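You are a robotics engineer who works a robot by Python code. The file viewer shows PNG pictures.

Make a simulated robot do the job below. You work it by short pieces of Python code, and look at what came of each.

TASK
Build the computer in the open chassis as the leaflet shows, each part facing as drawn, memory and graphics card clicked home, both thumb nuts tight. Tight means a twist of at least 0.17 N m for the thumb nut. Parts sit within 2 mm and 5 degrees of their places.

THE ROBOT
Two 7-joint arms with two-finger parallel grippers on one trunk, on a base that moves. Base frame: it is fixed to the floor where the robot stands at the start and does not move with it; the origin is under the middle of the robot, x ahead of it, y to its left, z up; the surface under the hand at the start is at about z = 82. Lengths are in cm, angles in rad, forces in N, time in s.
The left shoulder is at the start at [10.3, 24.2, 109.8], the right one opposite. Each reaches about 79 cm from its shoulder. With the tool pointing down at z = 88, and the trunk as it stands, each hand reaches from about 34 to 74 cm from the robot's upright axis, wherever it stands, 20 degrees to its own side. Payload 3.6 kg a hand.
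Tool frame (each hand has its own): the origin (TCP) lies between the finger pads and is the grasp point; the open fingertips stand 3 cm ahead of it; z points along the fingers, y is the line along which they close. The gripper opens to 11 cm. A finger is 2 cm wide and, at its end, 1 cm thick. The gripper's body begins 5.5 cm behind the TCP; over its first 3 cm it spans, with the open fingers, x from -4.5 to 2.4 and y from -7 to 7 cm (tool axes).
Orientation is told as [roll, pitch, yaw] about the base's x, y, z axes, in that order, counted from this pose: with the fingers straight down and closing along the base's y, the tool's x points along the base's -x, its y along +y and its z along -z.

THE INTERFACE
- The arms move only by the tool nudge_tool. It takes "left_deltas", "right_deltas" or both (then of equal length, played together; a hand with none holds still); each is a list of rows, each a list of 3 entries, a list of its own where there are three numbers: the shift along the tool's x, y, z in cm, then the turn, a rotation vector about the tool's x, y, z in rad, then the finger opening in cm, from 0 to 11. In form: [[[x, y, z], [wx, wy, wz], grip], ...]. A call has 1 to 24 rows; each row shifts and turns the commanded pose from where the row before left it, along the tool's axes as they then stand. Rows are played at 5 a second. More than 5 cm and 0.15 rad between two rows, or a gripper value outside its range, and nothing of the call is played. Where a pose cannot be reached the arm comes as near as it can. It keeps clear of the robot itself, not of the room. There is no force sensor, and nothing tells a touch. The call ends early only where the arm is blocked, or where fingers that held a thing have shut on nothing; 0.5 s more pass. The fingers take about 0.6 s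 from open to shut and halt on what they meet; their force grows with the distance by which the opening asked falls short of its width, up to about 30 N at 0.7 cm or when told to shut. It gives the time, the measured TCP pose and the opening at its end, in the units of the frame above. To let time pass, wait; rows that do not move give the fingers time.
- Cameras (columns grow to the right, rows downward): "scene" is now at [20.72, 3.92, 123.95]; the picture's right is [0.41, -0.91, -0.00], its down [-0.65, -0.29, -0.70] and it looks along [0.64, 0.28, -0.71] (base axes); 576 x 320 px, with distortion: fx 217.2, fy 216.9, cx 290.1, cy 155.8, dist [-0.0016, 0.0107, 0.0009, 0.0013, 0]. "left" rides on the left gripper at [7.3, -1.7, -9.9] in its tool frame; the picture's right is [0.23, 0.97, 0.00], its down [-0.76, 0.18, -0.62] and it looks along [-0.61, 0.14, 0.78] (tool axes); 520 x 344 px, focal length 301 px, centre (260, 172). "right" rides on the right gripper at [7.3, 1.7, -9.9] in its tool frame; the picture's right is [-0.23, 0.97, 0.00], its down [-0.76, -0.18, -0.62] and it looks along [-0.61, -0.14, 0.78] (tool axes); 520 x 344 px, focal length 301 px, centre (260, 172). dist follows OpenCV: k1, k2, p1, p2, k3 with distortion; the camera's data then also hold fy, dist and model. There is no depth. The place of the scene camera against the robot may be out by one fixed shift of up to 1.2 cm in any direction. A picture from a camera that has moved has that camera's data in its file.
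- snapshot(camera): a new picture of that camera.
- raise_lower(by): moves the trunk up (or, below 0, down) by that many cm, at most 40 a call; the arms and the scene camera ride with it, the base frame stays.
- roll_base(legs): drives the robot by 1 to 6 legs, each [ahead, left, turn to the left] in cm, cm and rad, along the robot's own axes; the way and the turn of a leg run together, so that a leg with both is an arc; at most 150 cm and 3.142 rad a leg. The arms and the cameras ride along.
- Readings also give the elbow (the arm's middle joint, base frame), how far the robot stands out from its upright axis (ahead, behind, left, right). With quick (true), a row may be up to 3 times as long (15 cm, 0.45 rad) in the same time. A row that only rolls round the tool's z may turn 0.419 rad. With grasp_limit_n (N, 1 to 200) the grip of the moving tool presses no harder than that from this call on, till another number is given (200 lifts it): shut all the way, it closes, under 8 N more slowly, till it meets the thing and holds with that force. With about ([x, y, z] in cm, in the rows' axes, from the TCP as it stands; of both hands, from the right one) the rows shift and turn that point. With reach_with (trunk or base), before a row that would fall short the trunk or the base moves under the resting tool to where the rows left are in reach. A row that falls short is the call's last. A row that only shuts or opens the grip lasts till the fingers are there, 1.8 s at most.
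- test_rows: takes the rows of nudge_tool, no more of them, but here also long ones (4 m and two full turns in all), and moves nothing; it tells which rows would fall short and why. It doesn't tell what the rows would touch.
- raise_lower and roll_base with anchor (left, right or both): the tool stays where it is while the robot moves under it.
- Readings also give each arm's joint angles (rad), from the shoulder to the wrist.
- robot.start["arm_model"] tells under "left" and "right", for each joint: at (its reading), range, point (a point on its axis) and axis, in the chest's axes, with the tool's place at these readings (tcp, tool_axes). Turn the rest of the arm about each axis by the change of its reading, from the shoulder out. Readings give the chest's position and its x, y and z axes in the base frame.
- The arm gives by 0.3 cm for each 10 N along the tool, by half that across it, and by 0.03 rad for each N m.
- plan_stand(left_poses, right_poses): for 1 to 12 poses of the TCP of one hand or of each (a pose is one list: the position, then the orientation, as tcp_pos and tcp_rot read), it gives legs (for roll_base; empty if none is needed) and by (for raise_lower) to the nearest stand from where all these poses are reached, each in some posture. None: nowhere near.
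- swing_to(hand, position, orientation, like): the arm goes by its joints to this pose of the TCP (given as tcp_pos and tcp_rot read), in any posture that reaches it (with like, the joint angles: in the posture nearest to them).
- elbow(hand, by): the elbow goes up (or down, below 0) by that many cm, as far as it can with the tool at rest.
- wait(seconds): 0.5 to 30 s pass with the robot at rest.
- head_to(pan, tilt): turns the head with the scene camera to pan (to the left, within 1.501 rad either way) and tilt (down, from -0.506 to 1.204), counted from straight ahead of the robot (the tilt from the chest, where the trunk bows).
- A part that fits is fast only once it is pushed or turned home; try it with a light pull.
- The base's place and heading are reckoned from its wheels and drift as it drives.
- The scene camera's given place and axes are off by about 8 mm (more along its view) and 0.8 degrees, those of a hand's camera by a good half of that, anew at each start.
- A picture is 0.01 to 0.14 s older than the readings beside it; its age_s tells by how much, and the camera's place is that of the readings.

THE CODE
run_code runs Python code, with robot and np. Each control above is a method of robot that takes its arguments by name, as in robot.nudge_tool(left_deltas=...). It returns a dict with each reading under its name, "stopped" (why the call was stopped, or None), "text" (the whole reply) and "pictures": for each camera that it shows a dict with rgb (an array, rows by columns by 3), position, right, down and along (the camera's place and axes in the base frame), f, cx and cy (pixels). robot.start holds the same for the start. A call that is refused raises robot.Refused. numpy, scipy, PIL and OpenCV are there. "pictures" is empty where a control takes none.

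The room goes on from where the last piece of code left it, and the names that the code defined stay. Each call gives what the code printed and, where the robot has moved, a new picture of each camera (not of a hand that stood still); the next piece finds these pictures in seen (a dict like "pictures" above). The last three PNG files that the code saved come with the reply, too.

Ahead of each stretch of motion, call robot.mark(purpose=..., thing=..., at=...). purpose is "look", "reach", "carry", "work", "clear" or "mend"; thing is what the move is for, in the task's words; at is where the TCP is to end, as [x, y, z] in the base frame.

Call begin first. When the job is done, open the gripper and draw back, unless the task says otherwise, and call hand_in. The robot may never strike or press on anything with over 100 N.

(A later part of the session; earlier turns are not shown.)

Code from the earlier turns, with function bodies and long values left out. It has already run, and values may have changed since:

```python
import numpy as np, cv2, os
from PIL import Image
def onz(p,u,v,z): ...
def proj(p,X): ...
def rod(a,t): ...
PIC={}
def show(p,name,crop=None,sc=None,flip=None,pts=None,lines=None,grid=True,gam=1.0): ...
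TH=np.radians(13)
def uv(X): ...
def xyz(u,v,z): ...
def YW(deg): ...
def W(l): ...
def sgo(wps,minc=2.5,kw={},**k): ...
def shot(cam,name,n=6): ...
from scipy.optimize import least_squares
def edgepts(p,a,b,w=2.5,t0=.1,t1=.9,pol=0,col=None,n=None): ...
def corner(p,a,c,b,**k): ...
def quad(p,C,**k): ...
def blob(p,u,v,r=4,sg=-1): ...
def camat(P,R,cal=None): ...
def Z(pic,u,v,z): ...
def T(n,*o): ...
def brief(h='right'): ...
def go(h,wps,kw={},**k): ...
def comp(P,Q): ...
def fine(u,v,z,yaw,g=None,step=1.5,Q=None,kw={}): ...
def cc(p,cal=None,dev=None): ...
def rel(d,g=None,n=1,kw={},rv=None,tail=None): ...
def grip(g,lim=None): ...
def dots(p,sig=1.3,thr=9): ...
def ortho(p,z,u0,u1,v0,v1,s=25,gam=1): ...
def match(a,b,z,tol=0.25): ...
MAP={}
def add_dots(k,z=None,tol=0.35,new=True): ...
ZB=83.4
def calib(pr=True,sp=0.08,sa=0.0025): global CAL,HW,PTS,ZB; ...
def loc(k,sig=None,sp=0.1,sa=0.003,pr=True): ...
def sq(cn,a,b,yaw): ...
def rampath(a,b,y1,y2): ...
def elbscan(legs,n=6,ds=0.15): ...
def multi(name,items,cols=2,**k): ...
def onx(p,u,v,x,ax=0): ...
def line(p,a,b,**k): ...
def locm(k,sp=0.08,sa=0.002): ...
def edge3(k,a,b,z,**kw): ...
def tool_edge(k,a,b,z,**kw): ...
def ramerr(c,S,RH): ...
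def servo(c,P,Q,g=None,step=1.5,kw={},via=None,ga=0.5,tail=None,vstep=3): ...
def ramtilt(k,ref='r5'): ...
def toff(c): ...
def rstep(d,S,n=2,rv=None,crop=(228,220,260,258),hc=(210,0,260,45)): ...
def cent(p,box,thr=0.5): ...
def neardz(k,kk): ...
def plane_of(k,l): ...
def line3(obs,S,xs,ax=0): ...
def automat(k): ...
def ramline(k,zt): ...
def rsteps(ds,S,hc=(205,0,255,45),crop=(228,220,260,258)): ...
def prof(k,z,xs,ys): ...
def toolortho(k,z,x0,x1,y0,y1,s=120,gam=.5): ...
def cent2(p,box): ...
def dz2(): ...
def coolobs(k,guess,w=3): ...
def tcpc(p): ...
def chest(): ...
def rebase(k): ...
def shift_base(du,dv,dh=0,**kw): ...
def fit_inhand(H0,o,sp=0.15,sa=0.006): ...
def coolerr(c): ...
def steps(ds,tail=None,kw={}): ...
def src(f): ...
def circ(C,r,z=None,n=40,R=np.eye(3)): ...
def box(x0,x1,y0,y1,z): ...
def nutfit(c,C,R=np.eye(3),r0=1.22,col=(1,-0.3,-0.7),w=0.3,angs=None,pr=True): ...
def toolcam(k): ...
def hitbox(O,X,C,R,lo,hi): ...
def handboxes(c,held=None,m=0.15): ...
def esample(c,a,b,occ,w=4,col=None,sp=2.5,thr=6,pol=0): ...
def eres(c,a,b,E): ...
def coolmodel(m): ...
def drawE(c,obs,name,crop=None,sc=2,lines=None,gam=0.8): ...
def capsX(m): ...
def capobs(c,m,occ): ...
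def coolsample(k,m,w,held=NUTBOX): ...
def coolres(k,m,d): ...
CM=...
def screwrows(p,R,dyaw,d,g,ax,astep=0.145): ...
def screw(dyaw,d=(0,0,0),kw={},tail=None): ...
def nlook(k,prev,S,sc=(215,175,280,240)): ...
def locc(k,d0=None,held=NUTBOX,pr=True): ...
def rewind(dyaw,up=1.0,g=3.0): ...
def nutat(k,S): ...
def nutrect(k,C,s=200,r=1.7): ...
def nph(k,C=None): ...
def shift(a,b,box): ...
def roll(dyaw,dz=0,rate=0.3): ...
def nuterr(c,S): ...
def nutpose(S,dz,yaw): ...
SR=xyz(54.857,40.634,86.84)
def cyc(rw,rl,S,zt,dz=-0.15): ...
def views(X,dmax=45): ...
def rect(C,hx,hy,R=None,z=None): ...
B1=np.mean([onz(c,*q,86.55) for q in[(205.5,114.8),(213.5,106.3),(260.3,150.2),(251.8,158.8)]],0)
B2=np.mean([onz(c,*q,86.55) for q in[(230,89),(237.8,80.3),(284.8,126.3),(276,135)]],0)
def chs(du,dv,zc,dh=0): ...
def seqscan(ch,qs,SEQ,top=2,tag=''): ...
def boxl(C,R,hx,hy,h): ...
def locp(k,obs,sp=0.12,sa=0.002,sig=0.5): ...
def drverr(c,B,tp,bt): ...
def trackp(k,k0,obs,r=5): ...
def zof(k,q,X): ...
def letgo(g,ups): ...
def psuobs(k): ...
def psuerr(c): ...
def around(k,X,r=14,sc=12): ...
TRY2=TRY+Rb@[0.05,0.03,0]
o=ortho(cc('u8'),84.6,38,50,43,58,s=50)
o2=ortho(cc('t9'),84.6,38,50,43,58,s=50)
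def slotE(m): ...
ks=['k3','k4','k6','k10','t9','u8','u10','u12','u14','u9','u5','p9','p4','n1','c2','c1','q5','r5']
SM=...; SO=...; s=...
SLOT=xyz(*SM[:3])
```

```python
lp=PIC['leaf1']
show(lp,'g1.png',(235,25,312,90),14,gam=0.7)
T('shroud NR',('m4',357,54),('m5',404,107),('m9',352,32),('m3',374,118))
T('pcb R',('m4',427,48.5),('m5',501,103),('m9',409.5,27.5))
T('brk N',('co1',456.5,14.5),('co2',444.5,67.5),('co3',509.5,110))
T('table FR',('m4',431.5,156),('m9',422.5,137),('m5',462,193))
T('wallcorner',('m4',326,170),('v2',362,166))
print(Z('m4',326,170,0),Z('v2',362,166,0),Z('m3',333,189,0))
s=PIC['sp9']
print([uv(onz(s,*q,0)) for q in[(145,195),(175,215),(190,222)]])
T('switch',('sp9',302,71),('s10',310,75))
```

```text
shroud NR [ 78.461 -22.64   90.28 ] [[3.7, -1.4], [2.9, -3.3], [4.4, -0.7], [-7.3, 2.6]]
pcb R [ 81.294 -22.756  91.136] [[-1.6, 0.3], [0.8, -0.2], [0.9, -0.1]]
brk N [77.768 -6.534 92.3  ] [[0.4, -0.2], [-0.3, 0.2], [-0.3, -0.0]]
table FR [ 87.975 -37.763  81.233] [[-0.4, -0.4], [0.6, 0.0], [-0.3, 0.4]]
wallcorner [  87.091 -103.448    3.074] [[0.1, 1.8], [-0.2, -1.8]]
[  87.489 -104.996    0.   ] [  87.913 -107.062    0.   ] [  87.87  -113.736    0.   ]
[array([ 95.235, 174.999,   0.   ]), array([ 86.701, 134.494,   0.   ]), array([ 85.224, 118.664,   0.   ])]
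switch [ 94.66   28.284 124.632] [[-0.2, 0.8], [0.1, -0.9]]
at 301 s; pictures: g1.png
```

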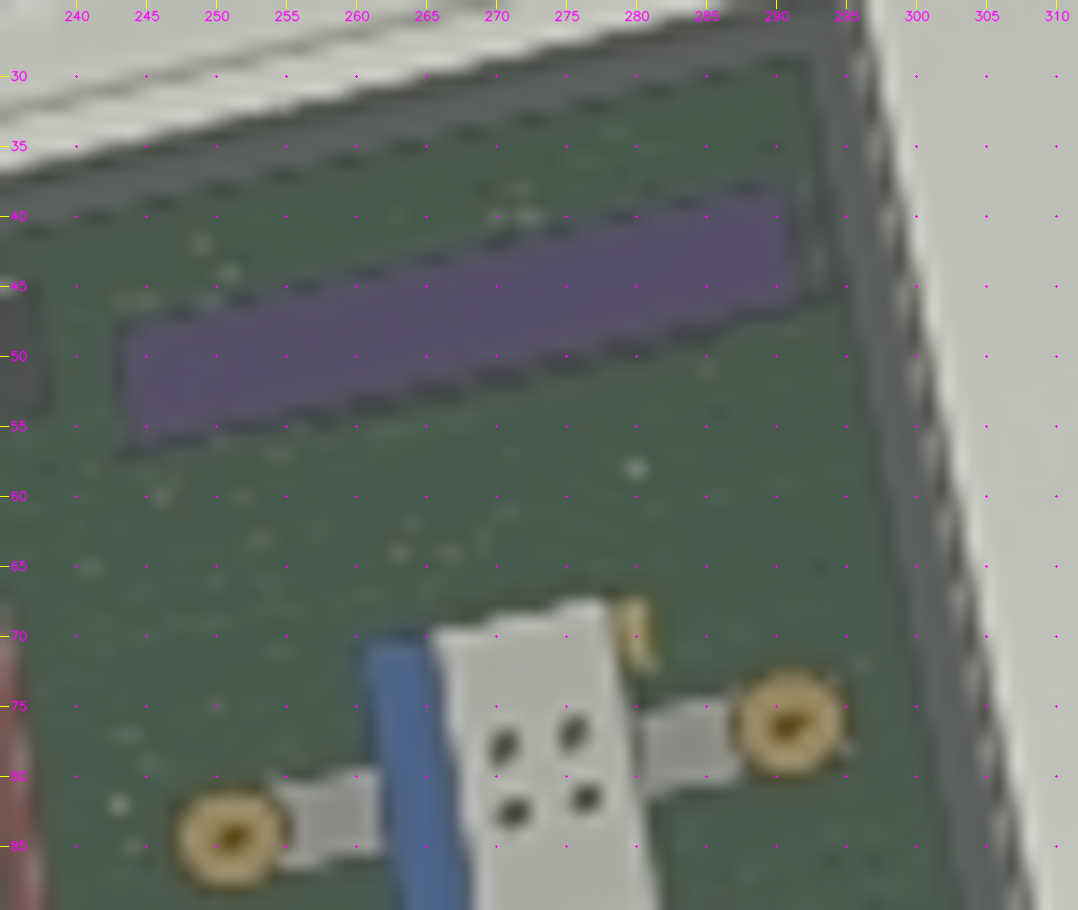

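```python
Rs_=rod([0,0,1],TH+np.radians(-2.83))
bl=lambda X:(Rs_.T@(X-SLOT))[:2]
print('board',Z('v1',156,127,ZB),Z('n4',175,36.5,ZB),Z('t13',86,207,ZB),Z('t9',415,7,ZB))
bc=[onz(cc('v1'),156,127,ZB),onz(cc('n4'),175,36.5,ZB),onz(cc('t13'),86,207,ZB),onz(cc('t9'),412,21.5,ZB)]
srcp=[blob(lp,251.2,84.4,2),blob(lp,290.9,76.3,2),blob(lp,270.4,77.9,2),blob(lp,275.4,76.9,2),blob(lp,271.1,82.6,2),blob(lp,276.3,81.6,2),(217.3,45.3),(225,114.5),(292.3,28.6)]
dst=[bl(SR),bl(xyz(55.455,53.025,0))]+[bl(x) for x in capsX(CM)]+[bl(x) for x in bc[:3]]
H,_=cv2.findHomography(np.array(srcp,float),np.array(dst));hp=lambda q:cv2.perspectiveTransform(np.array(q,float).reshape(-1,1,2),H).reshape(-1,2)
print(np.round(hp(srcp)-dst,2))
M_=np.array([bl(x) for x in MAP.values()])
for q in[(280,58),(243,82),(250,100)]:
    q=blob(lp,*q,2,sg=1);x=hp(q)[0];j=np.argmin(np.linalg.norm(M_-x,axis=1));print(x,M_[j]-x)
    if np.linalg.norm(M_[j]-x)<0.4: srcp.append(q);dst.append(M_[j])
H,_=cv2.findHomography(np.array(srcp,float),np.array(dst));print(np.round(hp(srcp)-dst,2))
sq_=quad(lp,[(243,47.5),(290.7,37),(292.3,46.3),(243.8,56.7)],w=2.5,col=(0.3,-1,0.7));print('shroud',hp(sq_))
Sx=40;A_=np.array([[0,-Sx,11*Sx],[-Sx,0,20*Sx],[0,0,1]])
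o=cv2.warpPerspective(lp['rgbf'].astype(np.float32),A_@H,(Sx*42,Sx*30),flags=cv2.INTER_CUBIC);o=(255*(np.clip(o,0,255)/255)**.7).astype(np.uint8).copy()
for r_ in[rect(SLOT,.4,4.62,Rs_),rect(TRY2,7.5,2.02,Rs_),rect(B1,.35,3.5,Rs_),rect(B2,.35,3.5,Rs_)]:
    cv2.polylines(o,[np.array([(A_@np.r_[bl(x),1])[:2] for x in r_]).round().astype(np.int32)],0,(255,255,0),1)
Image.fromarray(o).save('g1.png')
```

```text
board [38.438 32.138 83.527] [62.627 30.828 83.527] [39.602 56.553 83.527] [63.716 55.481 83.527]
[[ 0.01 -0.05]
 [ 0.1  -0.03]
 [-0.05 -0.01]
 [-0.05 -0.04]
 [-0.02  0.04]
 [-0.03  0.05]
 [ 0.01 -0.  ]
 [ 0.02  0.02]
 [ 0.01  0.02]]
[3.171 2.271] [0.001 0.053]
[  8.661 -10.219] [0.054 0.233]
[15.136 -8.774] [0.05  0.241]
[[ 0.04  0.02]
 [ 0.08 -0.05]
 [-0.04  0.04]
 [-0.05 -0.01]
 [-0.03  0.08]
 [-0.04  0.08]
 [-0.01  0.02]
 [ 0.07  0.12]
 [ 0.03  0.02]
 [ 0.01 -0.03]
 [-0.02 -0.15]
 [-0.04 -0.16]]
shroud [[-3.012 -8.793]
 [-3.061  6.398]
 [ 0.08   6.388]
 [ 0.134 -8.933]]
at 301 s; pictures: g1.png
```

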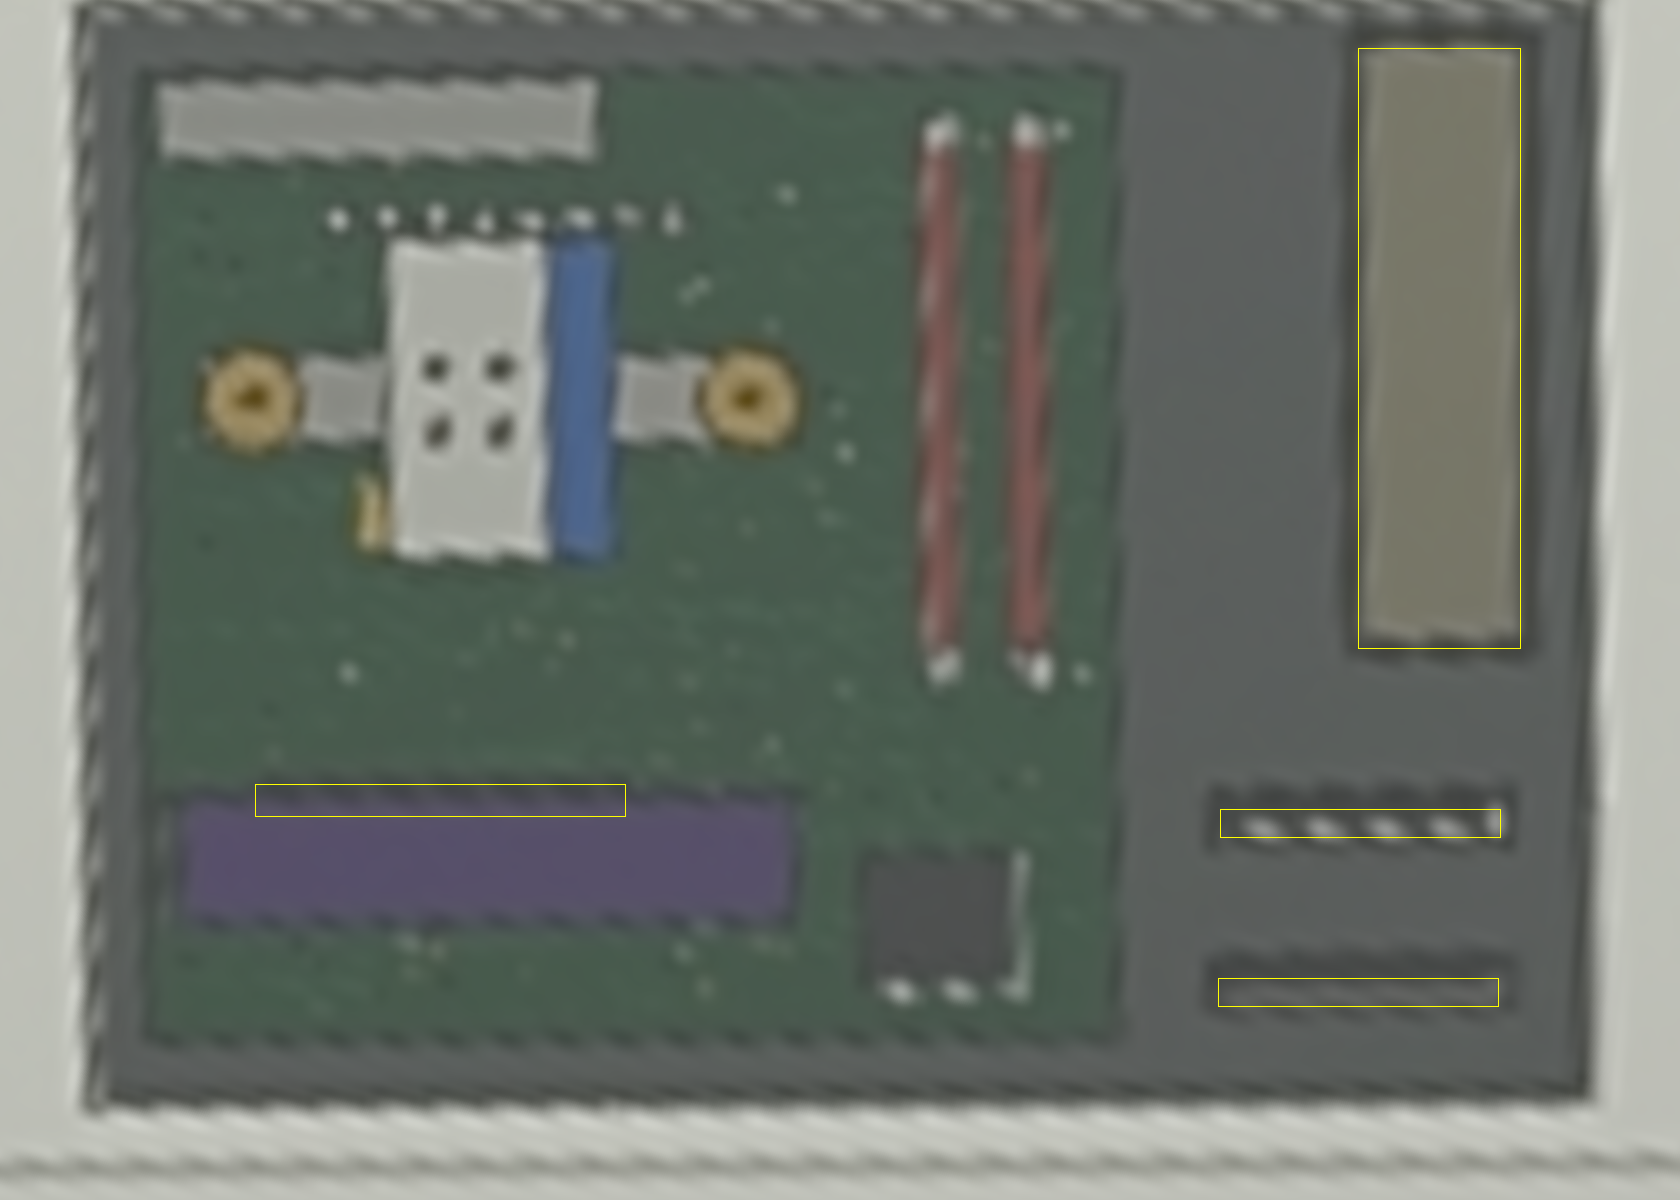

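```python
for pz in[(79.2,-11.5,97,210),(79.2,-13,96.5,200),(79.3,-10.5,96.5,220)]:
    c_={**PIC['p9'],**camat(xyz(*pz[:3]),YW(pz[3]))};c_['Pt'],c_['Qt'],c_['w']=xyz(*pz[:3]),YW(pz[3]),5.4
    X=np.array([xyz(81.4,v,83.0) for v in(-9,-13.5,-18.3)]+[xyz(81.4,v,91.1) for v in(-7,-22.75)])
    print(pz,np.round(uv(c_['position']),1),np.round(proj(c_,X)).tolist(),np.any([hitbox(c_['position'],X,*B) for B in handboxes(c_)],0))
legs=[[(57,22,98,178),(76,-5,98,205),(79.2,-11.5,96.5,210)],[(79.8,-14.5,95.5,270),(79.8,-14.5,91,270)],[(79.8,-14.5,96,270),(70,5,105,270),(48,36,104,267),(43.7,48,99,267),(43.7,48,91.5,267)]]
elbscan(legs,n=5)
```

```text
(79.2, -11.5, 97, 210) [ 86.   -9.4 106.4] [[235.0, 11.0], [296.0, 31.0], [356.0, 51.0], [183.0, 32.0], [462.0, 119.0]] [False False False False False]
(79.2, -13, 96.5, 200) [ 86.3 -12.1 105.9] [[207.0, 15.0], [272.0, 24.0], [339.0, 32.0], [140.0, 46.0], [456.0, 85.0]] [False False False False False]
(79.3, -10.5, 96.5, 220) [ 85.6  -7.2 105.9] [[255.0, 17.0], [310.0, 48.0], [363.0, 77.0], [214.0, 34.0], [457.0, 160.0]] [False False False False False]
 -3.5 | C6.8 M0.51 E0.0 D0.11 | C10.7 M0.67 E0.0 D0.11 | C5.8 M0.22 E0.0 D0.10 [ 1.19  0.23 -1.16  0.83 -2.64  1.78 -0.45]
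 -2.6 | C7.2 M0.56 E0.0 D0.11 | C10.9 M0.67 E0.0 D0.11 | C7.0 M0.31 E0.0 D0.10 [ 1.22  0.24 -1.25  0.83 -2.55  1.73 -0.42]
 -1.7 | C7.5 M0.60 E0.0 D0.11 | C11.0 M0.67 E0.0 D0.11 | C8.1 M0.41 E0.0 D0.11 [ 1.26  0.25 -1.33  0.83 -2.46  1.69 -0.38]
 -0.9 | C7.8 M0.64 E0.0 D0.11 | C11.1 M0.65 E0.0 D0.13 | C9.2 M0.50 E0.0 D0.13 [ 1.29  0.26 -1.42  0.83 -2.36  1.65 -0.35]
  0.0 | C8.2 M0.68 E0.0 D0.11 | C11.2 M0.53 E0.0 D0.16 | C10.2 M0.53 E0.0 D0.15 [ 1.32  0.26 -1.51  0.83 -2.26  1.6  -0.32]
  0.9 | C8.5 M0.64 E0.0 D0.11 | C11.3 M0.40 E0.0 D0.18 | C10.7 M0.40 E0.0 D0.18 [ 1.36  0.26 -1.6   0.83 -2.17  1.55 -0.3 ]
  1.7 | C8.8 M0.54 E0.0 D0.10 | C11.5 M0.27 E0.0 D0.21 | C11.4 M0.27 E0.0 D0.21 [ 1.4   0.26 -1.7   0.83 -2.07  1.5  -0.28]
  2.7 | C9.2 M0.43 E0.0 D0.10 | C11.6 M0.14 E0.0 D0.24 | C11.6 M0.14 E0.0 D0.25 [ 1.43  0.25 -1.79  0.83 -1.96  1.45 -0.26]
  3.6 | C9.5 M0.33 E0.0 D0.10 | C11.8 M0.00 E0.1 D0.29 | C11.3 M0.00 E0.1 D0.31 [ 1.47  0.24 -1.88  0.83 -1.86  1.41 -0.24]
at 301 s; pictures: none, as the robot has not moved
```

```python
robot.mark(purpose='reach',thing='graphics card',at=[float(x) for x in xyz(79.8,-14,90.5)])
sgo(W([(58,21,98.3,179,5.4),(77.5,-2,98.5,204,5.4),(79.1,-12,96.5,210,5.4,2.5)]),step=4.5,blend=4)
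shot('right','x1');c=cc('x1')
show(c,'g1.png',sc=2.5,gam=0.7)
show(c,'g2.png',(190,0,400,100),7,gam=0.55)
```

```text
rows 12 clear 6.9 lim 0.71 err 0.00 dq 0.22 q [ 1.353  1.646 -1.823  0.967 -1.598  1.346 -0.578] elb [ 53.025 -17.902 126.599]
uv [ 79.283 -12.059  96.913] rpy [   0.09    0.03 -150.32] w 5.44 off [ 0.183 -0.059  0.413] [-0.07 -0.07 -0.32] q [ 1.23  1.65 -1.7   0.97 -1.59  1.35 -0.57] t 303.8
at 304 s; pictures: scene, right, g1.png, g2.png
```

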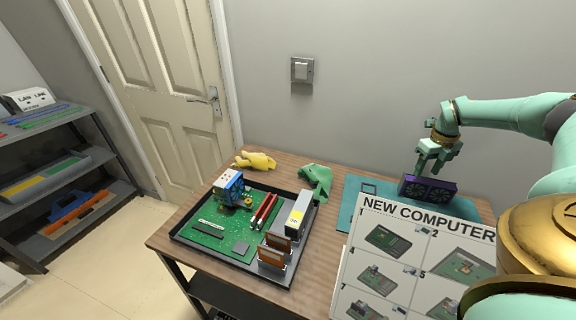

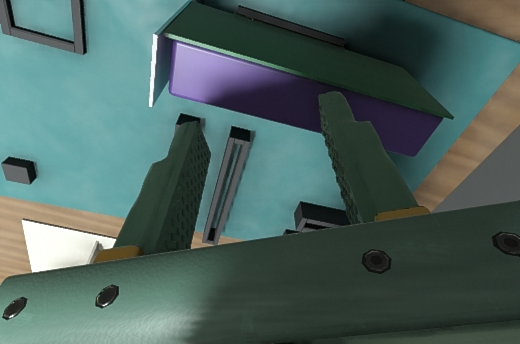

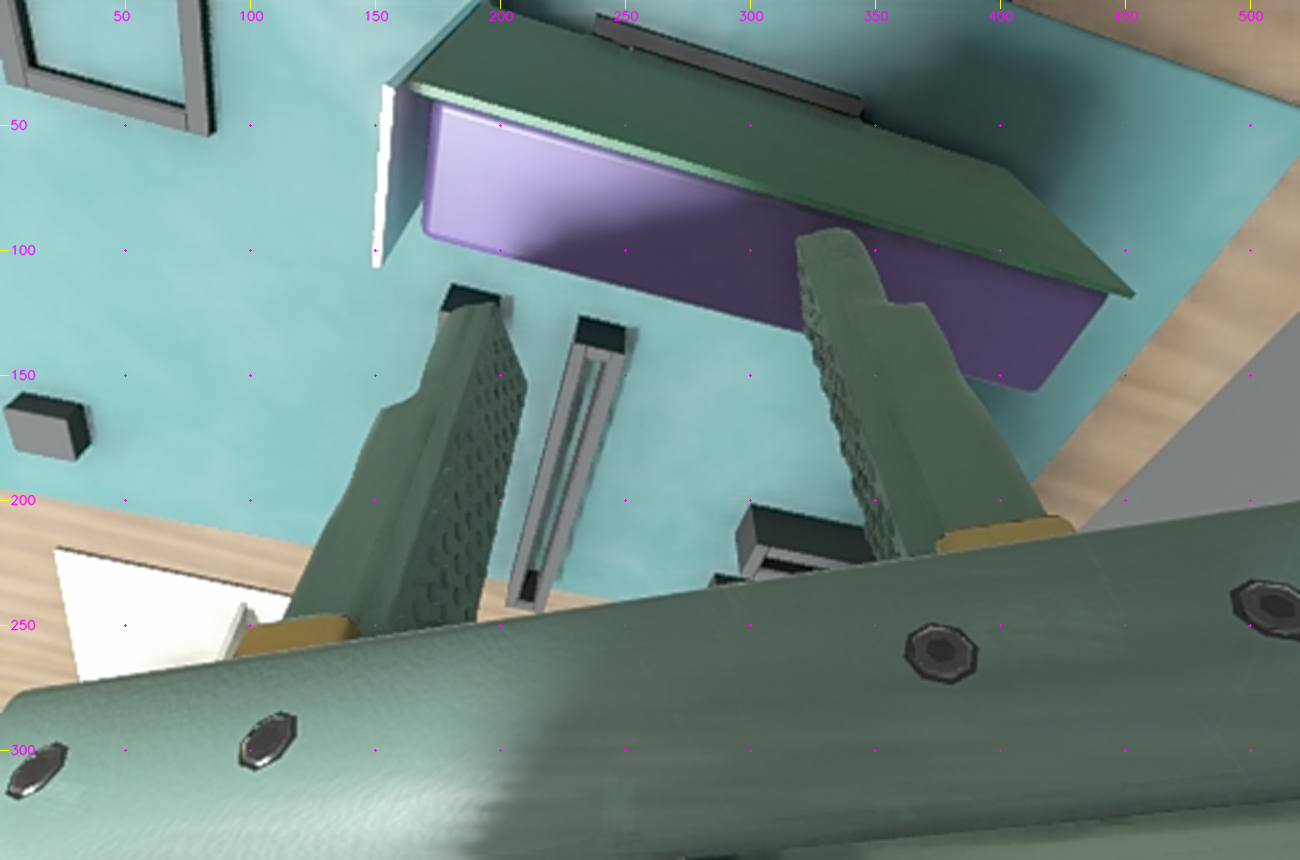

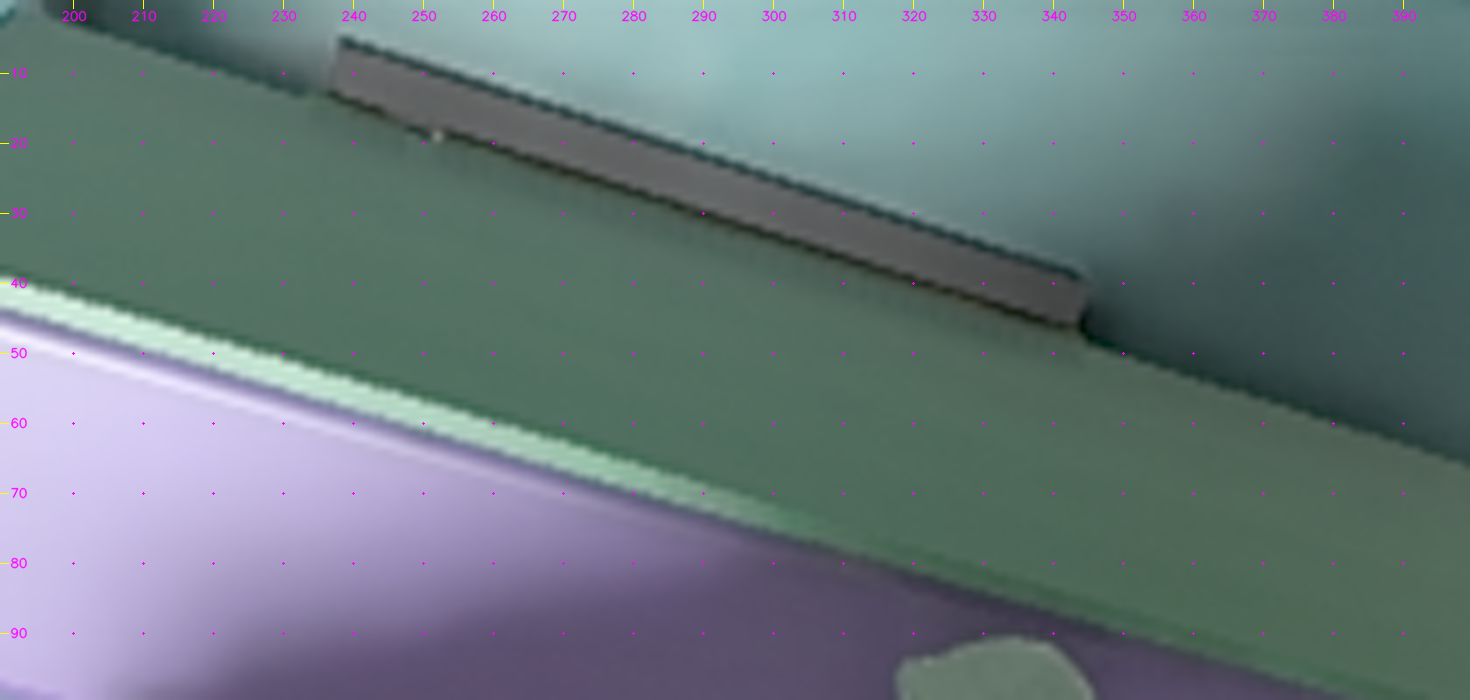

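```python
def at(k,x,y,r=12,sc=14): return (k,(x-r,y-r,x+r,y+r),sc)
multi('g1.png',[at('x1',160,36),at('x1',151,104),at('x1',448,117),at('x1',403,68),at('x1',245,14),at('x1',343,44),at('x1',172,92),at('x1',413,153),at('m4',424,46),at('m5',498,100),at('co2',446,60),at('m9',407,25)],cols=4,gam=0.6)
```

```text
at 304 s; pictures: g1.png
```

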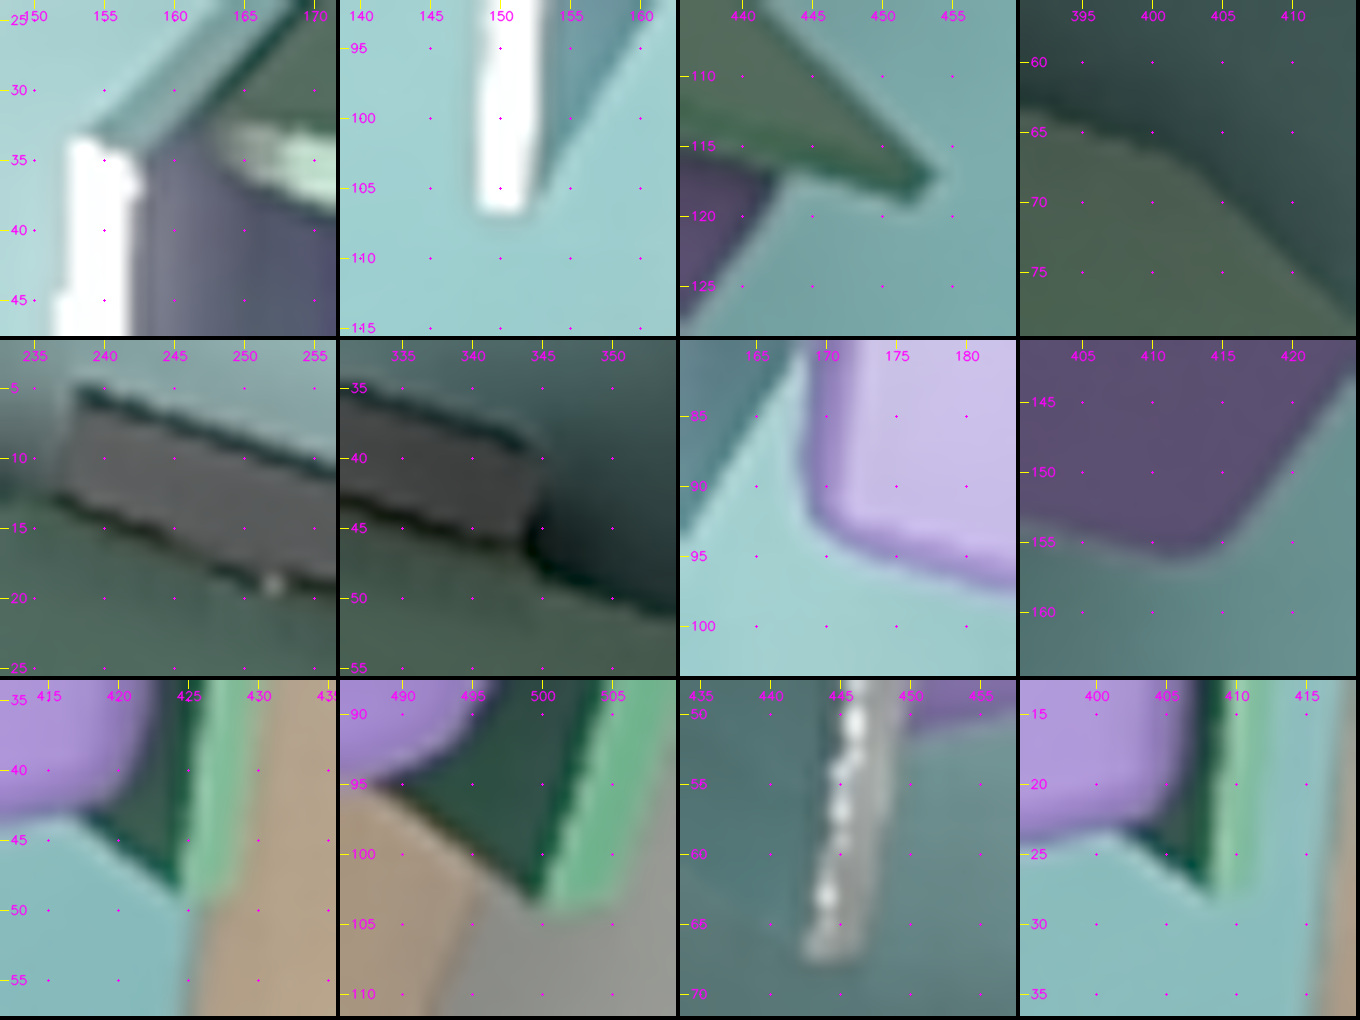

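```python
print([k for k in PTS]);
c=locp('x1',[(xyz(60.911,8.215,83.725),(7.5,180)),(xyz(60.952,6.08,83.73),(29.5,184)),(xyz(72.43,-11.446,84.58),(228.5,136.5))],sig=1.0)
T('pcb R near',('m4',424.5,49.6),('m5',500,104.2),('m9',408.3,28.3),('x1',452,119.8))
T('pcb R far',('m4',428.3,49.2),('m5',505,103.5),('m9',411.3,27.8),('x1',454.2,117))
T('brk N',('co1',456.5,14.5),('co2',444.3,67.7),('co3',509.5,110),('x1',150.1,106.8))
c=cc('x1');p=PIC['x1']
print('brk far',Z('x1',154.8,33.7,92.3),'pcb L',Z('x1',163,31.5,91.13),Z('x1',162.6,35,91.13),'pcb R',Z('x1',454.2,117,91.13))
for a,b in[((170,37.3),(290,72.5)),((170,33.3),(280,66)),((360,92.5),(435,114.5))]:
    E=edgepts(p,a,b,w=1.8);X=np.array([uv(onz(c,*e,91.13)) for e in E]);f=np.polyfit(X[:,1],X[:,0],1);print('top edge',np.degrees(np.arctan(-f[0])),np.polyval(f,[X[0,1],X[-1,1]]),X[[0,-1],1])
```

```text
['psu0', 'psu1', 'psu2', 'psu3', 'lab0', 'lab1', 'lab2', 'lab3', 'mat', 'foot', 'nutA', 'nutB', 'holeL', 'cpu0', 'cpu1', 'cpu2', 'cpu3', 'matFR', 'tabFR', 'd0', 'd1', 'd2', 'd3', 'd4', 'd5', 'd6', 'd7', 'd8', 'd9', 'd10', 'd11', 'd12', 'd13', 'd14', 'd15', 'd16', 'd17', 'd18', 'd19', 'd20', 'd21', 'd22', 'd23', 'd24', 'd25', 'd26', 'd27', 'd28', 'd29', 'd30', 'd31', 'd32', 'd33', 'd34', 'd35', 'd36', 'd37', 'd38', 'd39', 'd40', 'd41', 'd42', 'd43', 'd45', 'd46', 'd47', 'd48', 'd49', 'd50', 'd51', 'd57', 'd59', 'd63', 'd68', 'd70', 'd72', 'd77', 'sock0', 'sock1', 'd86', 'd87', 'd88', 'd89', 'd90', 'd92', 'd102', 'd108', 'd110', 'd111', 'd114', 'd115', 'd116', 'keyA', 'keyB', 'd122', 'd123', 'holeR', 'bLn', 'bLf', 'bRn', 'bRf', 'tNJ', 'tNL', 'tFL', 'tFJ']
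x1 dev [ 0.01  -0.073  0.007] [-0.03  -0.007 -0.008] res [-1.  -0.4  0.8  0.1  0.5  0.3] 
  true [ 79.295 -12.139  96.921] [   0.123    0.02  -150.328]
   true-cmd [ 0.202 -0.129  0.421] [-0.093 -0.084 -0.328]
pcb R near [ 81.235 -22.799  91.142] [[-0.4, 0.4], [-0.3, 0.2], [1.0, 0.1], [-0.9, 0.1]]
pcb R far [ 81.413 -22.816  91.125] [[-0.6, 0.2], [-0.2, 0.1], [1.1, 0.3], [-0.9, 0.1]]
brk N [77.688 -6.654 92.091] [[0.5, 0.0], [0.2, -0.4], [-1.0, -1.3], [-0.5, 1.1]]
brk far [81.487 -6.677 92.3  ] pcb L [81.31  -6.756 91.13 ] [81.148 -6.752 91.13 ] pcb R [ 81.434 -22.858  91.13 ]
top edge 0.4777014908680652 [81.143 81.183] [ -7.665 -12.497]
top edge 0.44853703951939156 [81.324 81.358] [ -7.595 -11.966]
top edge 0.4391329187765848 [81.224 81.253] [-17.526 -21.24 ]
at 304 s; pictures: none, as the robot has not moved
```

```python
Rg=rod([0,0,1],TH+np.radians(0.44));G0=onz(c,454.2,117,91.13)-Rg@[0.085,0,0]   # PCB top right corner, mid-plane
def onpl(c,q,x,ax=0,O=None,R=None):
    O=G0 if O is None else O;R=Rg if R is None else R
    o=R.T@(c['position']-O);d=R.T@(onz(c,*q,c['position'][2]+np.sign(c['along'][2]))-c['position']);return o+d*(x-o[ax])/d[ax]
print('bottom right',onpl(c,(402.3,67),0.085))
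print('holder ends',onpl(c,(236.7,12.8),0.14),onpl(c,(343.7,45.8),0.14),'notch',onpl(c,(252,19),0.085))
for a,b in[((348,49),(398,65)),((200,2.5),(232,12.5)),((405,69.5),(450,113)),((163,31),(192,3))]:
    E=edgepts(p,a,b,w=2);X=np.array([onpl(c,e,0.085) for e in E]);print(np.round(X[:3].mean(0),3),np.round(X[-3:].mean(0),3))
for k,a,b in[('m5',(355,58),(402,103)),('m4',(332,24),(355,51))]:
    E=edgepts(PIC[k],a,b,w=3);X=np.array([onpl(cc(k),e,0.15,1) for e in E]);print(k,np.round(X[:3].mean(0),3),np.round(X[-3:].mean(0),3))
# shroud silhouettes
for z in(-0.4,-0.6,-0.8):
    print(z,'near edge x1',onpl(c,(240,112),z,2)[0],'m4',onpl(cc('m4'),(355.5,20),z,2)[0],'m3',onpl(cc('m3'),(364,60),z,2)[0],'| left',onpl(c,(170,65),z,2)[1],'right',onpl(c,(429,137),z,2)[1],onpl(cc('m4'),(390,49),z,2)[1])
print('bracket',onpl(c,(154.8,33.7),1.0,2),onpl(c,(150.1,106.8),1.0,2))
print('brk bottom',onpl(cc('co3'),(417,43),16.25,1),onpl(cc('m2'),(359.5,77),16.25,1))
```

```text
bottom right [ 0.085 -0.112 -8.117]
holder ends [ 0.14  13.072 -8.395] [ 0.14   4.739 -8.717] notch [ 0.085 11.938 -8.253]
[ 0.085  4.031 -8.111] [ 0.085  0.807 -8.112]
[ 0.085 15.332 -8.062] [ 0.085 13.689 -8.039]
[ 0.085 -0.07  -6.48 ] [ 0.085 -0.001 -1.11 ]
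[ 0.085 16.189 -0.868] [ 0.085 16.192 -5.948]
m5 [-3.425  0.15  -5.622] [-3.011  0.15  -1.581]
m4 [-3.015  0.15  -6.422] [-2.972  0.15  -2.179]
-0.4 near edge x1 -3.16739174095747 m4 -3.2464609958817037 m3 -3.2372103100692193 | left 15.703642288678141 right 0.2303216431445918 0.28570618893411037
-0.6 near edge x1 -3.2703317164317145 m4 -3.197492246154954 m3 -3.185249097653891 | left 15.741346880100409 right 0.06920375364774856 0.21070874158983433
-0.8 near edge x1 -3.373271691905961 m4 -3.1485234964282047 m3 -3.1332878852385644 | left 15.779051471522674 right -0.09191413584909824 0.1357112942455574
bracket [ 0.206 16.221  1.   ] [-3.443 16.204  1.   ]
brk bottom [-3.53  16.25  -7.854] [-3.548 16.25  -7.466]
at 304 s; pictures: none, as the robot has not moved
```

```python
GP=G0+Rg@[-1.56,9.0,0];print(uv(GP))
Pg=uv(GP)
sgo(W([(Pg[0]-0.1,Pg[1]+0.05,94.7,270.5,5.2)]),step=2)
shot('right','x2');c=cc('x2')
def cardl(O,R):
    F=lambda *p:O+R@np.array(p)
    return [np.array([F(.08,0,0),F(.08,16.1,0),F(-.08,16.1,0),F(-.08,0,0),F(.08,0,0)]),np.array([F(-.08,.2,-.5),F(-3.2,.2,-.5),F(-3.2,15.72,-.5),F(-.08,15.72,-.5)]),(np.array([F(0,4.9,-8.5),F(0,13.1,-8.5)]),(255,255,0))]
show(c,'g1.png',sc=2.5,gam=0.7,lines=cardl(G0,Rg))
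```

```text
[ 79.72 -13.87  91.13]
rows 8 clear 12.7 lim 0.78 err 0.00 dq 0.15 q [ 1.185  1.597 -1.791  0.852 -1.425  1.276 -1.724] elb [ 53.562 -16.782 125.947]
uv [ 79.473 -13.877  95.207] rpy [  0.14  -0.16 -89.31] w 5.15 off [-0.148 -0.056  0.507] [-0.16 -0.14  0.19] q [ 1.14  1.61 -1.72  0.88 -1.45  1.28 -1.71] t 305.9
at 306 s; pictures: scene, right, g1.png
```

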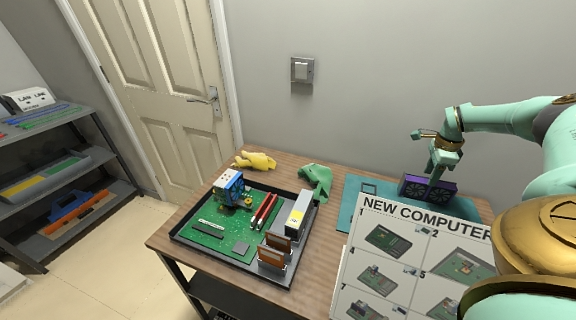

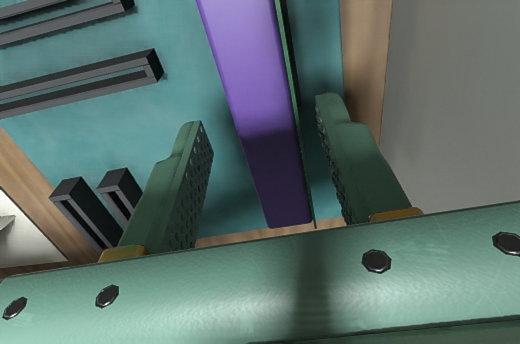

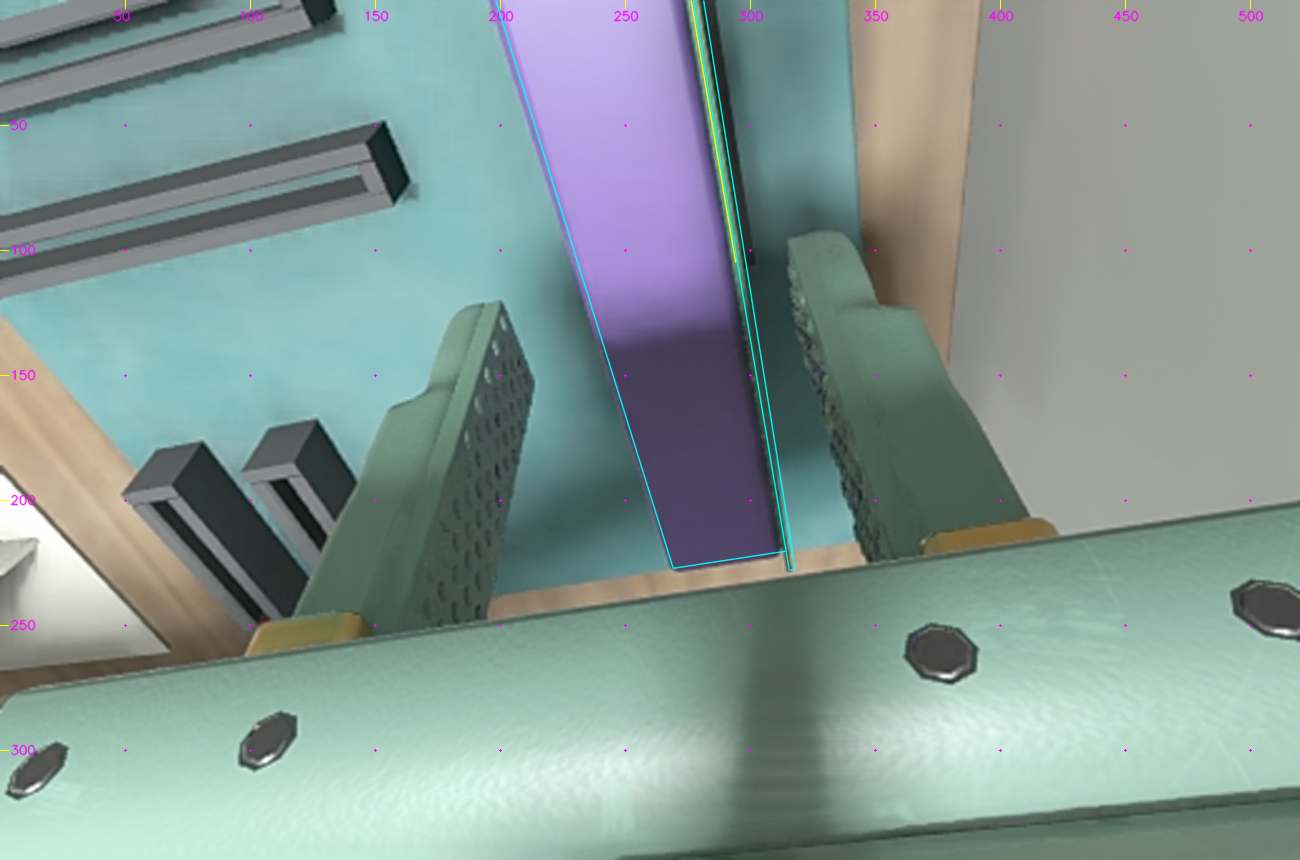

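```python
px1,px2=PIC['x1'],PIC['x2']
qa=corner(px1,(222,170),(228.8,136.8),(249,141.3),w=2);qb=corner(px1,(229,137),(249.5,141.5),(240,172),w=2)
qa2=corner(px2,(100,68),(146.5,56.5),(157.5,81),w=2);qb2=corner(px2,(146.8,57),(158,82),(110,93),w=2);print(qa,qb,qa2,qb2)
T('ha',('x1',*qa),('x2',*qa2));T('hb',('x1',*qb),('x2',*qb2))
cx1=cc('x1')
E=edgepts(px2,(275,2),(293,115),w=2,col=(-.5,1,-.5),pol=0);print(len(E))
show(cc('x2'),'g1.png',(262,0,312,60),14,gam=0.6,lines=cardl(G0,Rg)[:1])
c=locp('x2',[(onz(cx1,*qa,84.6),qa2),(onz(cx1,*qb,84.6),qb2),(G0,(315.7,228.3))])
show(c,'g2.png',(262,0,312,60),14,gam=0.6,lines=cardl(G0,Rg)[:1])
show(c,'g3.png',(260,190,330,240),14,gam=0.6,lines=cardl(G0,Rg)[:2])
```

```text
[227.791 136.299] [249.534 141.552] [145.509  56.55 ] [157.277  82.337]
ha [ 72.57  -11.388  84.903] [[0.6, 1.0], [0.6, -1.4]]
hb [ 72.415 -13.274  84.575] [[0.3, 0.6], [0.3, -0.8]]
0
x2 dev [0.056 0.101 0.012] [ 0.023 -0.043 -0.035] res [-0.2 -1.3  0.5  0.3 -0.1  0.1] 
  true [ 79.54  -13.77   95.219] [  0.181  -0.142 -89.344]
   true-cmd [-0.083  0.046  0.519] [-0.131 -0.189  0.156]
at 306 s; pictures: g1.png, g2.png, g3.png
```

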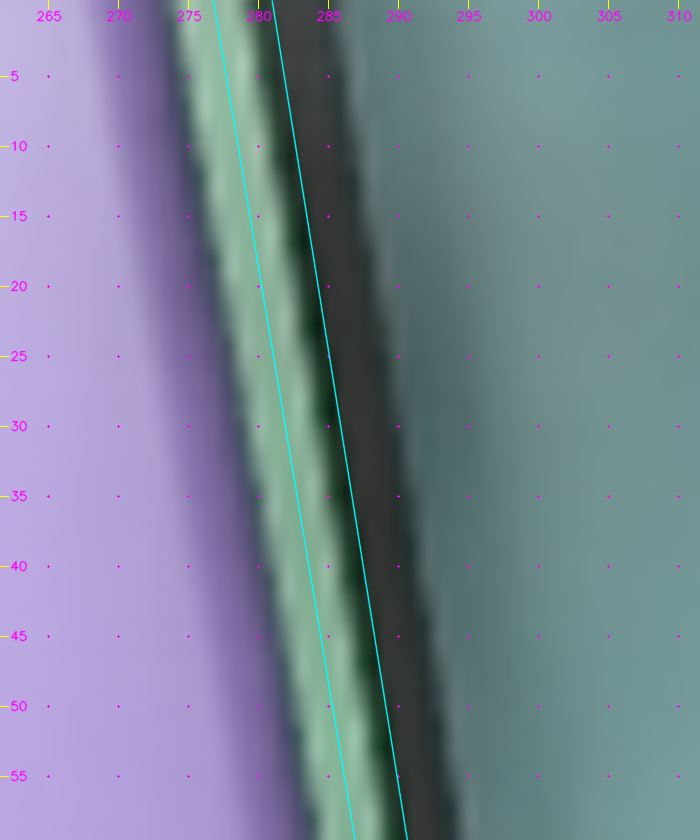

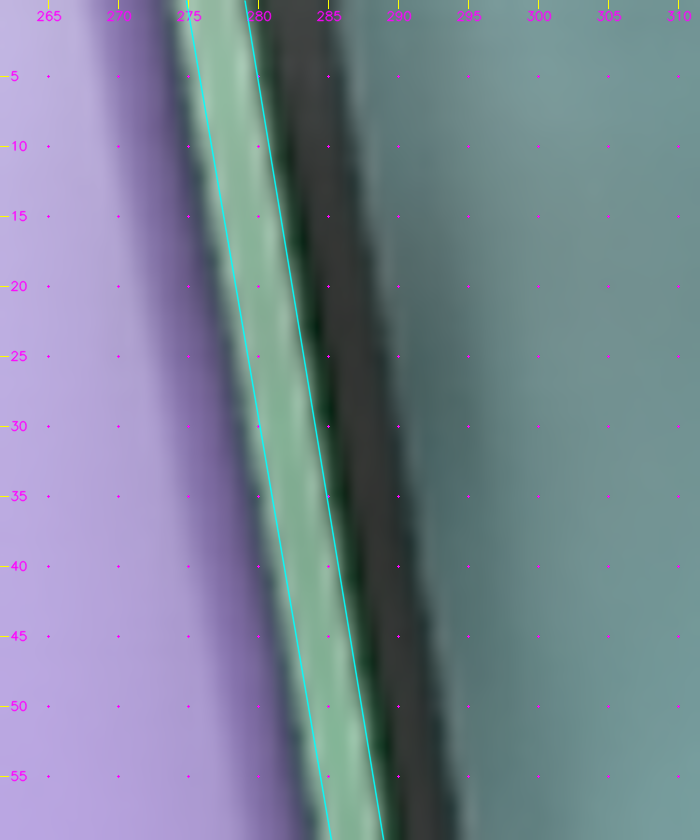

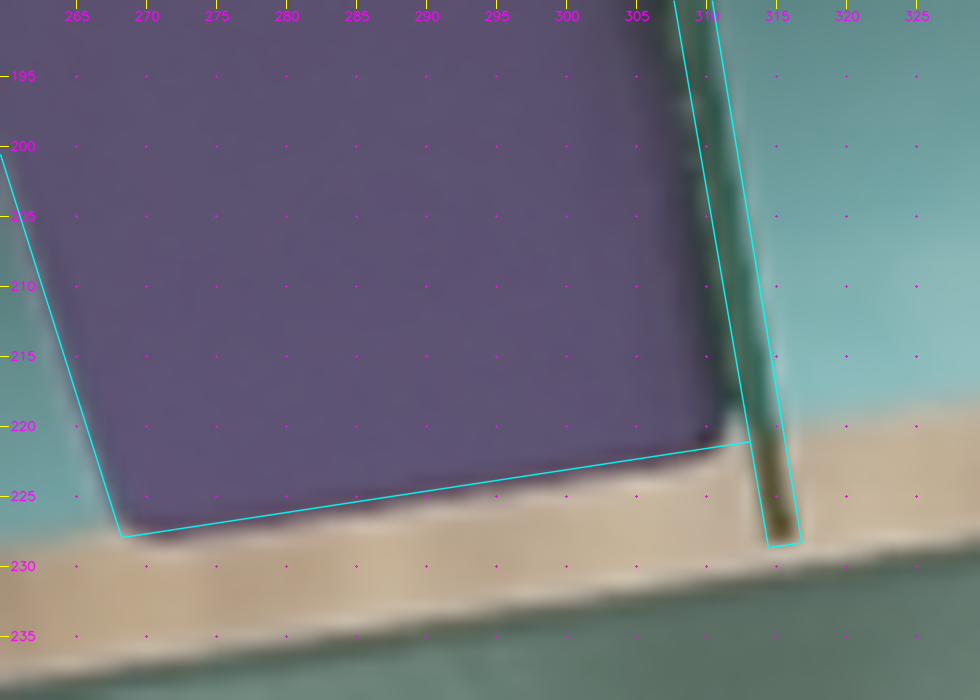

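```python
servo(c,np.r_[GP[:2],90.0],YW(270.44),g=4.4,step=1.6)
shot('right','x3');cx2=cc('x2')
LG=[(onz(cx2,*q,z),q) for q,z in[(qa2,84.62),(qb2,84.62),((122.5,11.5),84.62),((49,197.5),85.0),((69.5,194.5),85.0),((97.5,188),85.0),((116.5,185),85.0),((154,48.5),82.62),((81,176.5),82.62),((127,168),82.62)]]
c=locp('x3',trackp('x3','x2',LG,r=6));print(c['Qt'].T@(GP-c['Pt']))
show(c,'g1.png',sc=2.5,gam=0.7,lines=cardl(G0,Rg))
```

```text
uv [ 79.842 -13.884  89.989] rpy [ -0.16  -0.11 -89.43] w 4.3 off [0.041 0.037 0.508] [-0.18  0.07  0.21] q [ 0.98  1.45 -1.81  0.66 -1.15  1.18 -1.83] t 307.3 
x3 dev [ 0.009 -0.017  0.024] [ 0.004  0.013 -0.073] res [ 0.6  1.5 -0.1  0.1 -0.  -0.2  0.1 -0.1  0.1 -0.1 -0.1 -0.2 -0.3  0.
 -0.3  0.1] 
  true [ 79.848 -13.9    90.013] [ -0.176  -0.103 -89.502]
   true-cmd [0.046 0.024 0.532] [-0.179  0.075  0.137]
[ 0.028 -0.131 -1.117]
at 307 s; pictures: scene, right, g1.png
```

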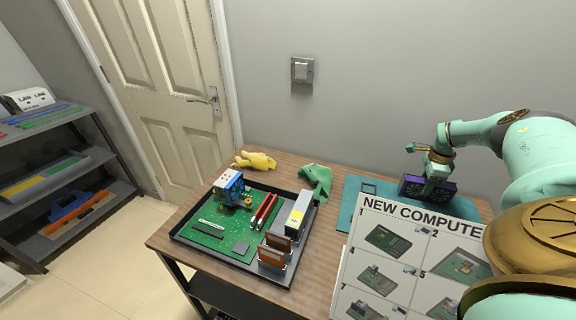

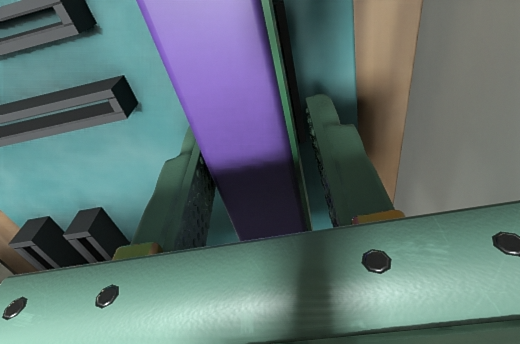

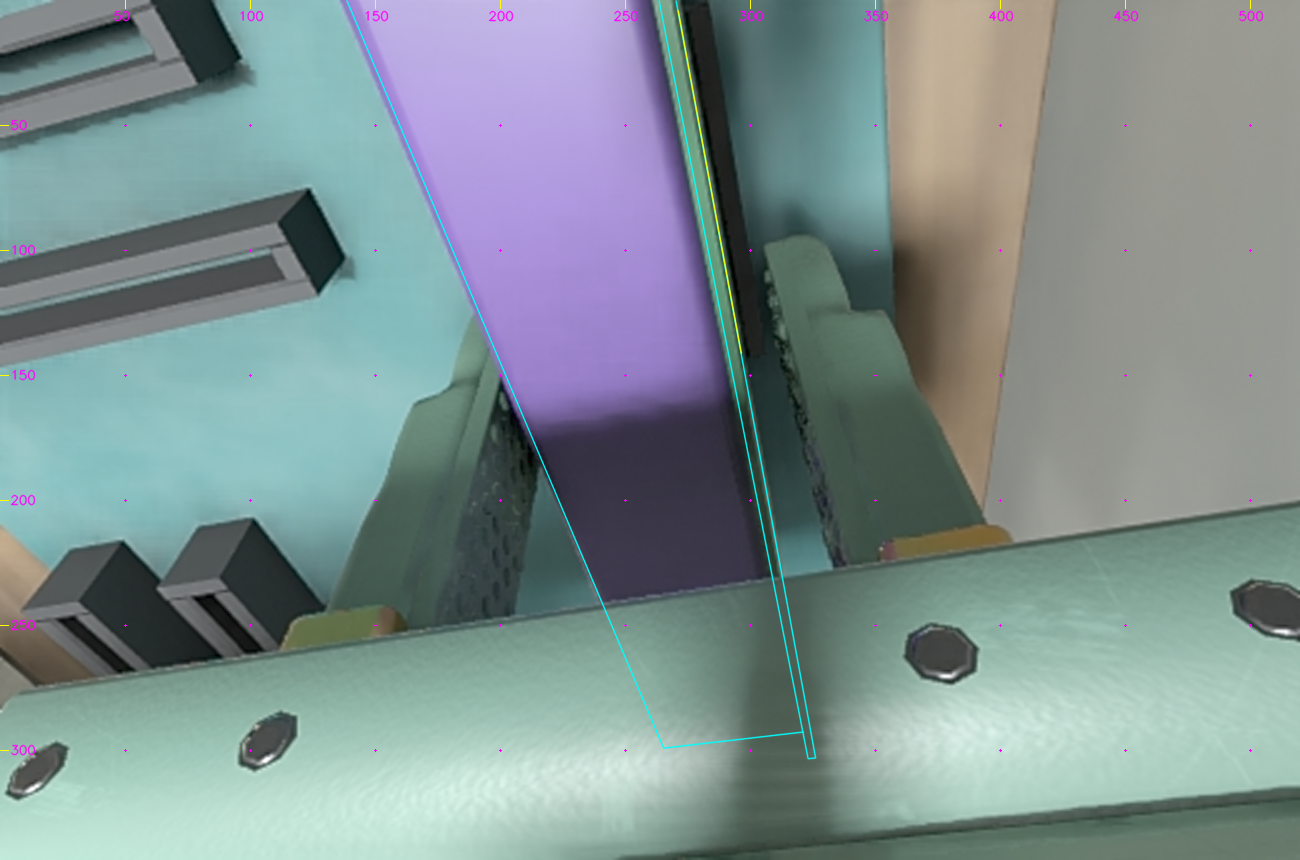

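```python
rel((-0.14,0.02,0),g=3.9,tail=0)
shot('right','x4');c=locp('x4',trackp('x4','x2',LG[1:],r=6));print(c['Qt'].T@(GP-c['Pt']))
shot('scene','sx4')
def gpuobs(k,zt):
    tc=toolcam(k);out=[]
    E=esample(tc,np.array([5.6,-1.68,zt+.55]),np.array([1.8,-1.68,zt+.55]),[],w=6,col=(.5,-1,.5),thr=3);X=np.array([onz(tc,*e[1:],zt+.55) for e in E]);f=np.polyfit(X[:,0],X[:,1],1);out+=[np.polyval(f,5),np.polyval(f,2)]
    E=esample(tc,np.array([5.6,1.45,zt]),np.array([1.2,1.45,zt]),[],w=5,col=(.5,-1,.5),thr=3);X=np.array([onz(tc,*e[1:],zt) for e in E]);f=np.polyfit(X[:,0],X[:,1],1);out+=[np.polyval(f,5),np.polyval(f,2)]
    print(k,np.round(out,3));return np.array(out)
zt=(c['Qt'].T@(GP-c['Pt']))[2];g4=gpuobs('x4',zt)
show(c,'g1.png',sc=2.5,gam=0.7,lines=cardl(G0,Rg)[:2])
multi('g2.png',[('x3',(250,0,320,160),6),('x4',(250,0,320,160),6)],gam=0.5)
```

```text
uv [ 79.816 -13.956  89.995] rpy [ -0.14  -0.09 -89.52] w 3.26 off [ 0.155 -0.054  0.515] [-0.16  0.05  0.11] q [ 0.98  1.46 -1.81  0.67 -1.15  1.17 -1.82] t 308.0 
x4 dev [-0.077  0.053  0.006] [0.026 0.026 0.014] res [-0.1  0.1  0.  -0.   0.2 -0.1  0.3 -0.  -0.1 -0.1 -0.1  0.1 -0.3  0.1] 
  true [ 79.732 -13.896  90.001] [ -0.165  -0.062 -89.511]
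   true-cmd [0.07  0.009 0.521] [-0.137  0.066  0.128]
[ 0.024 -0.014 -1.129]
x4 [-1.712 -1.713  1.436  1.434]
at 308 s; pictures: scene, right, g1.png, g2.png
```

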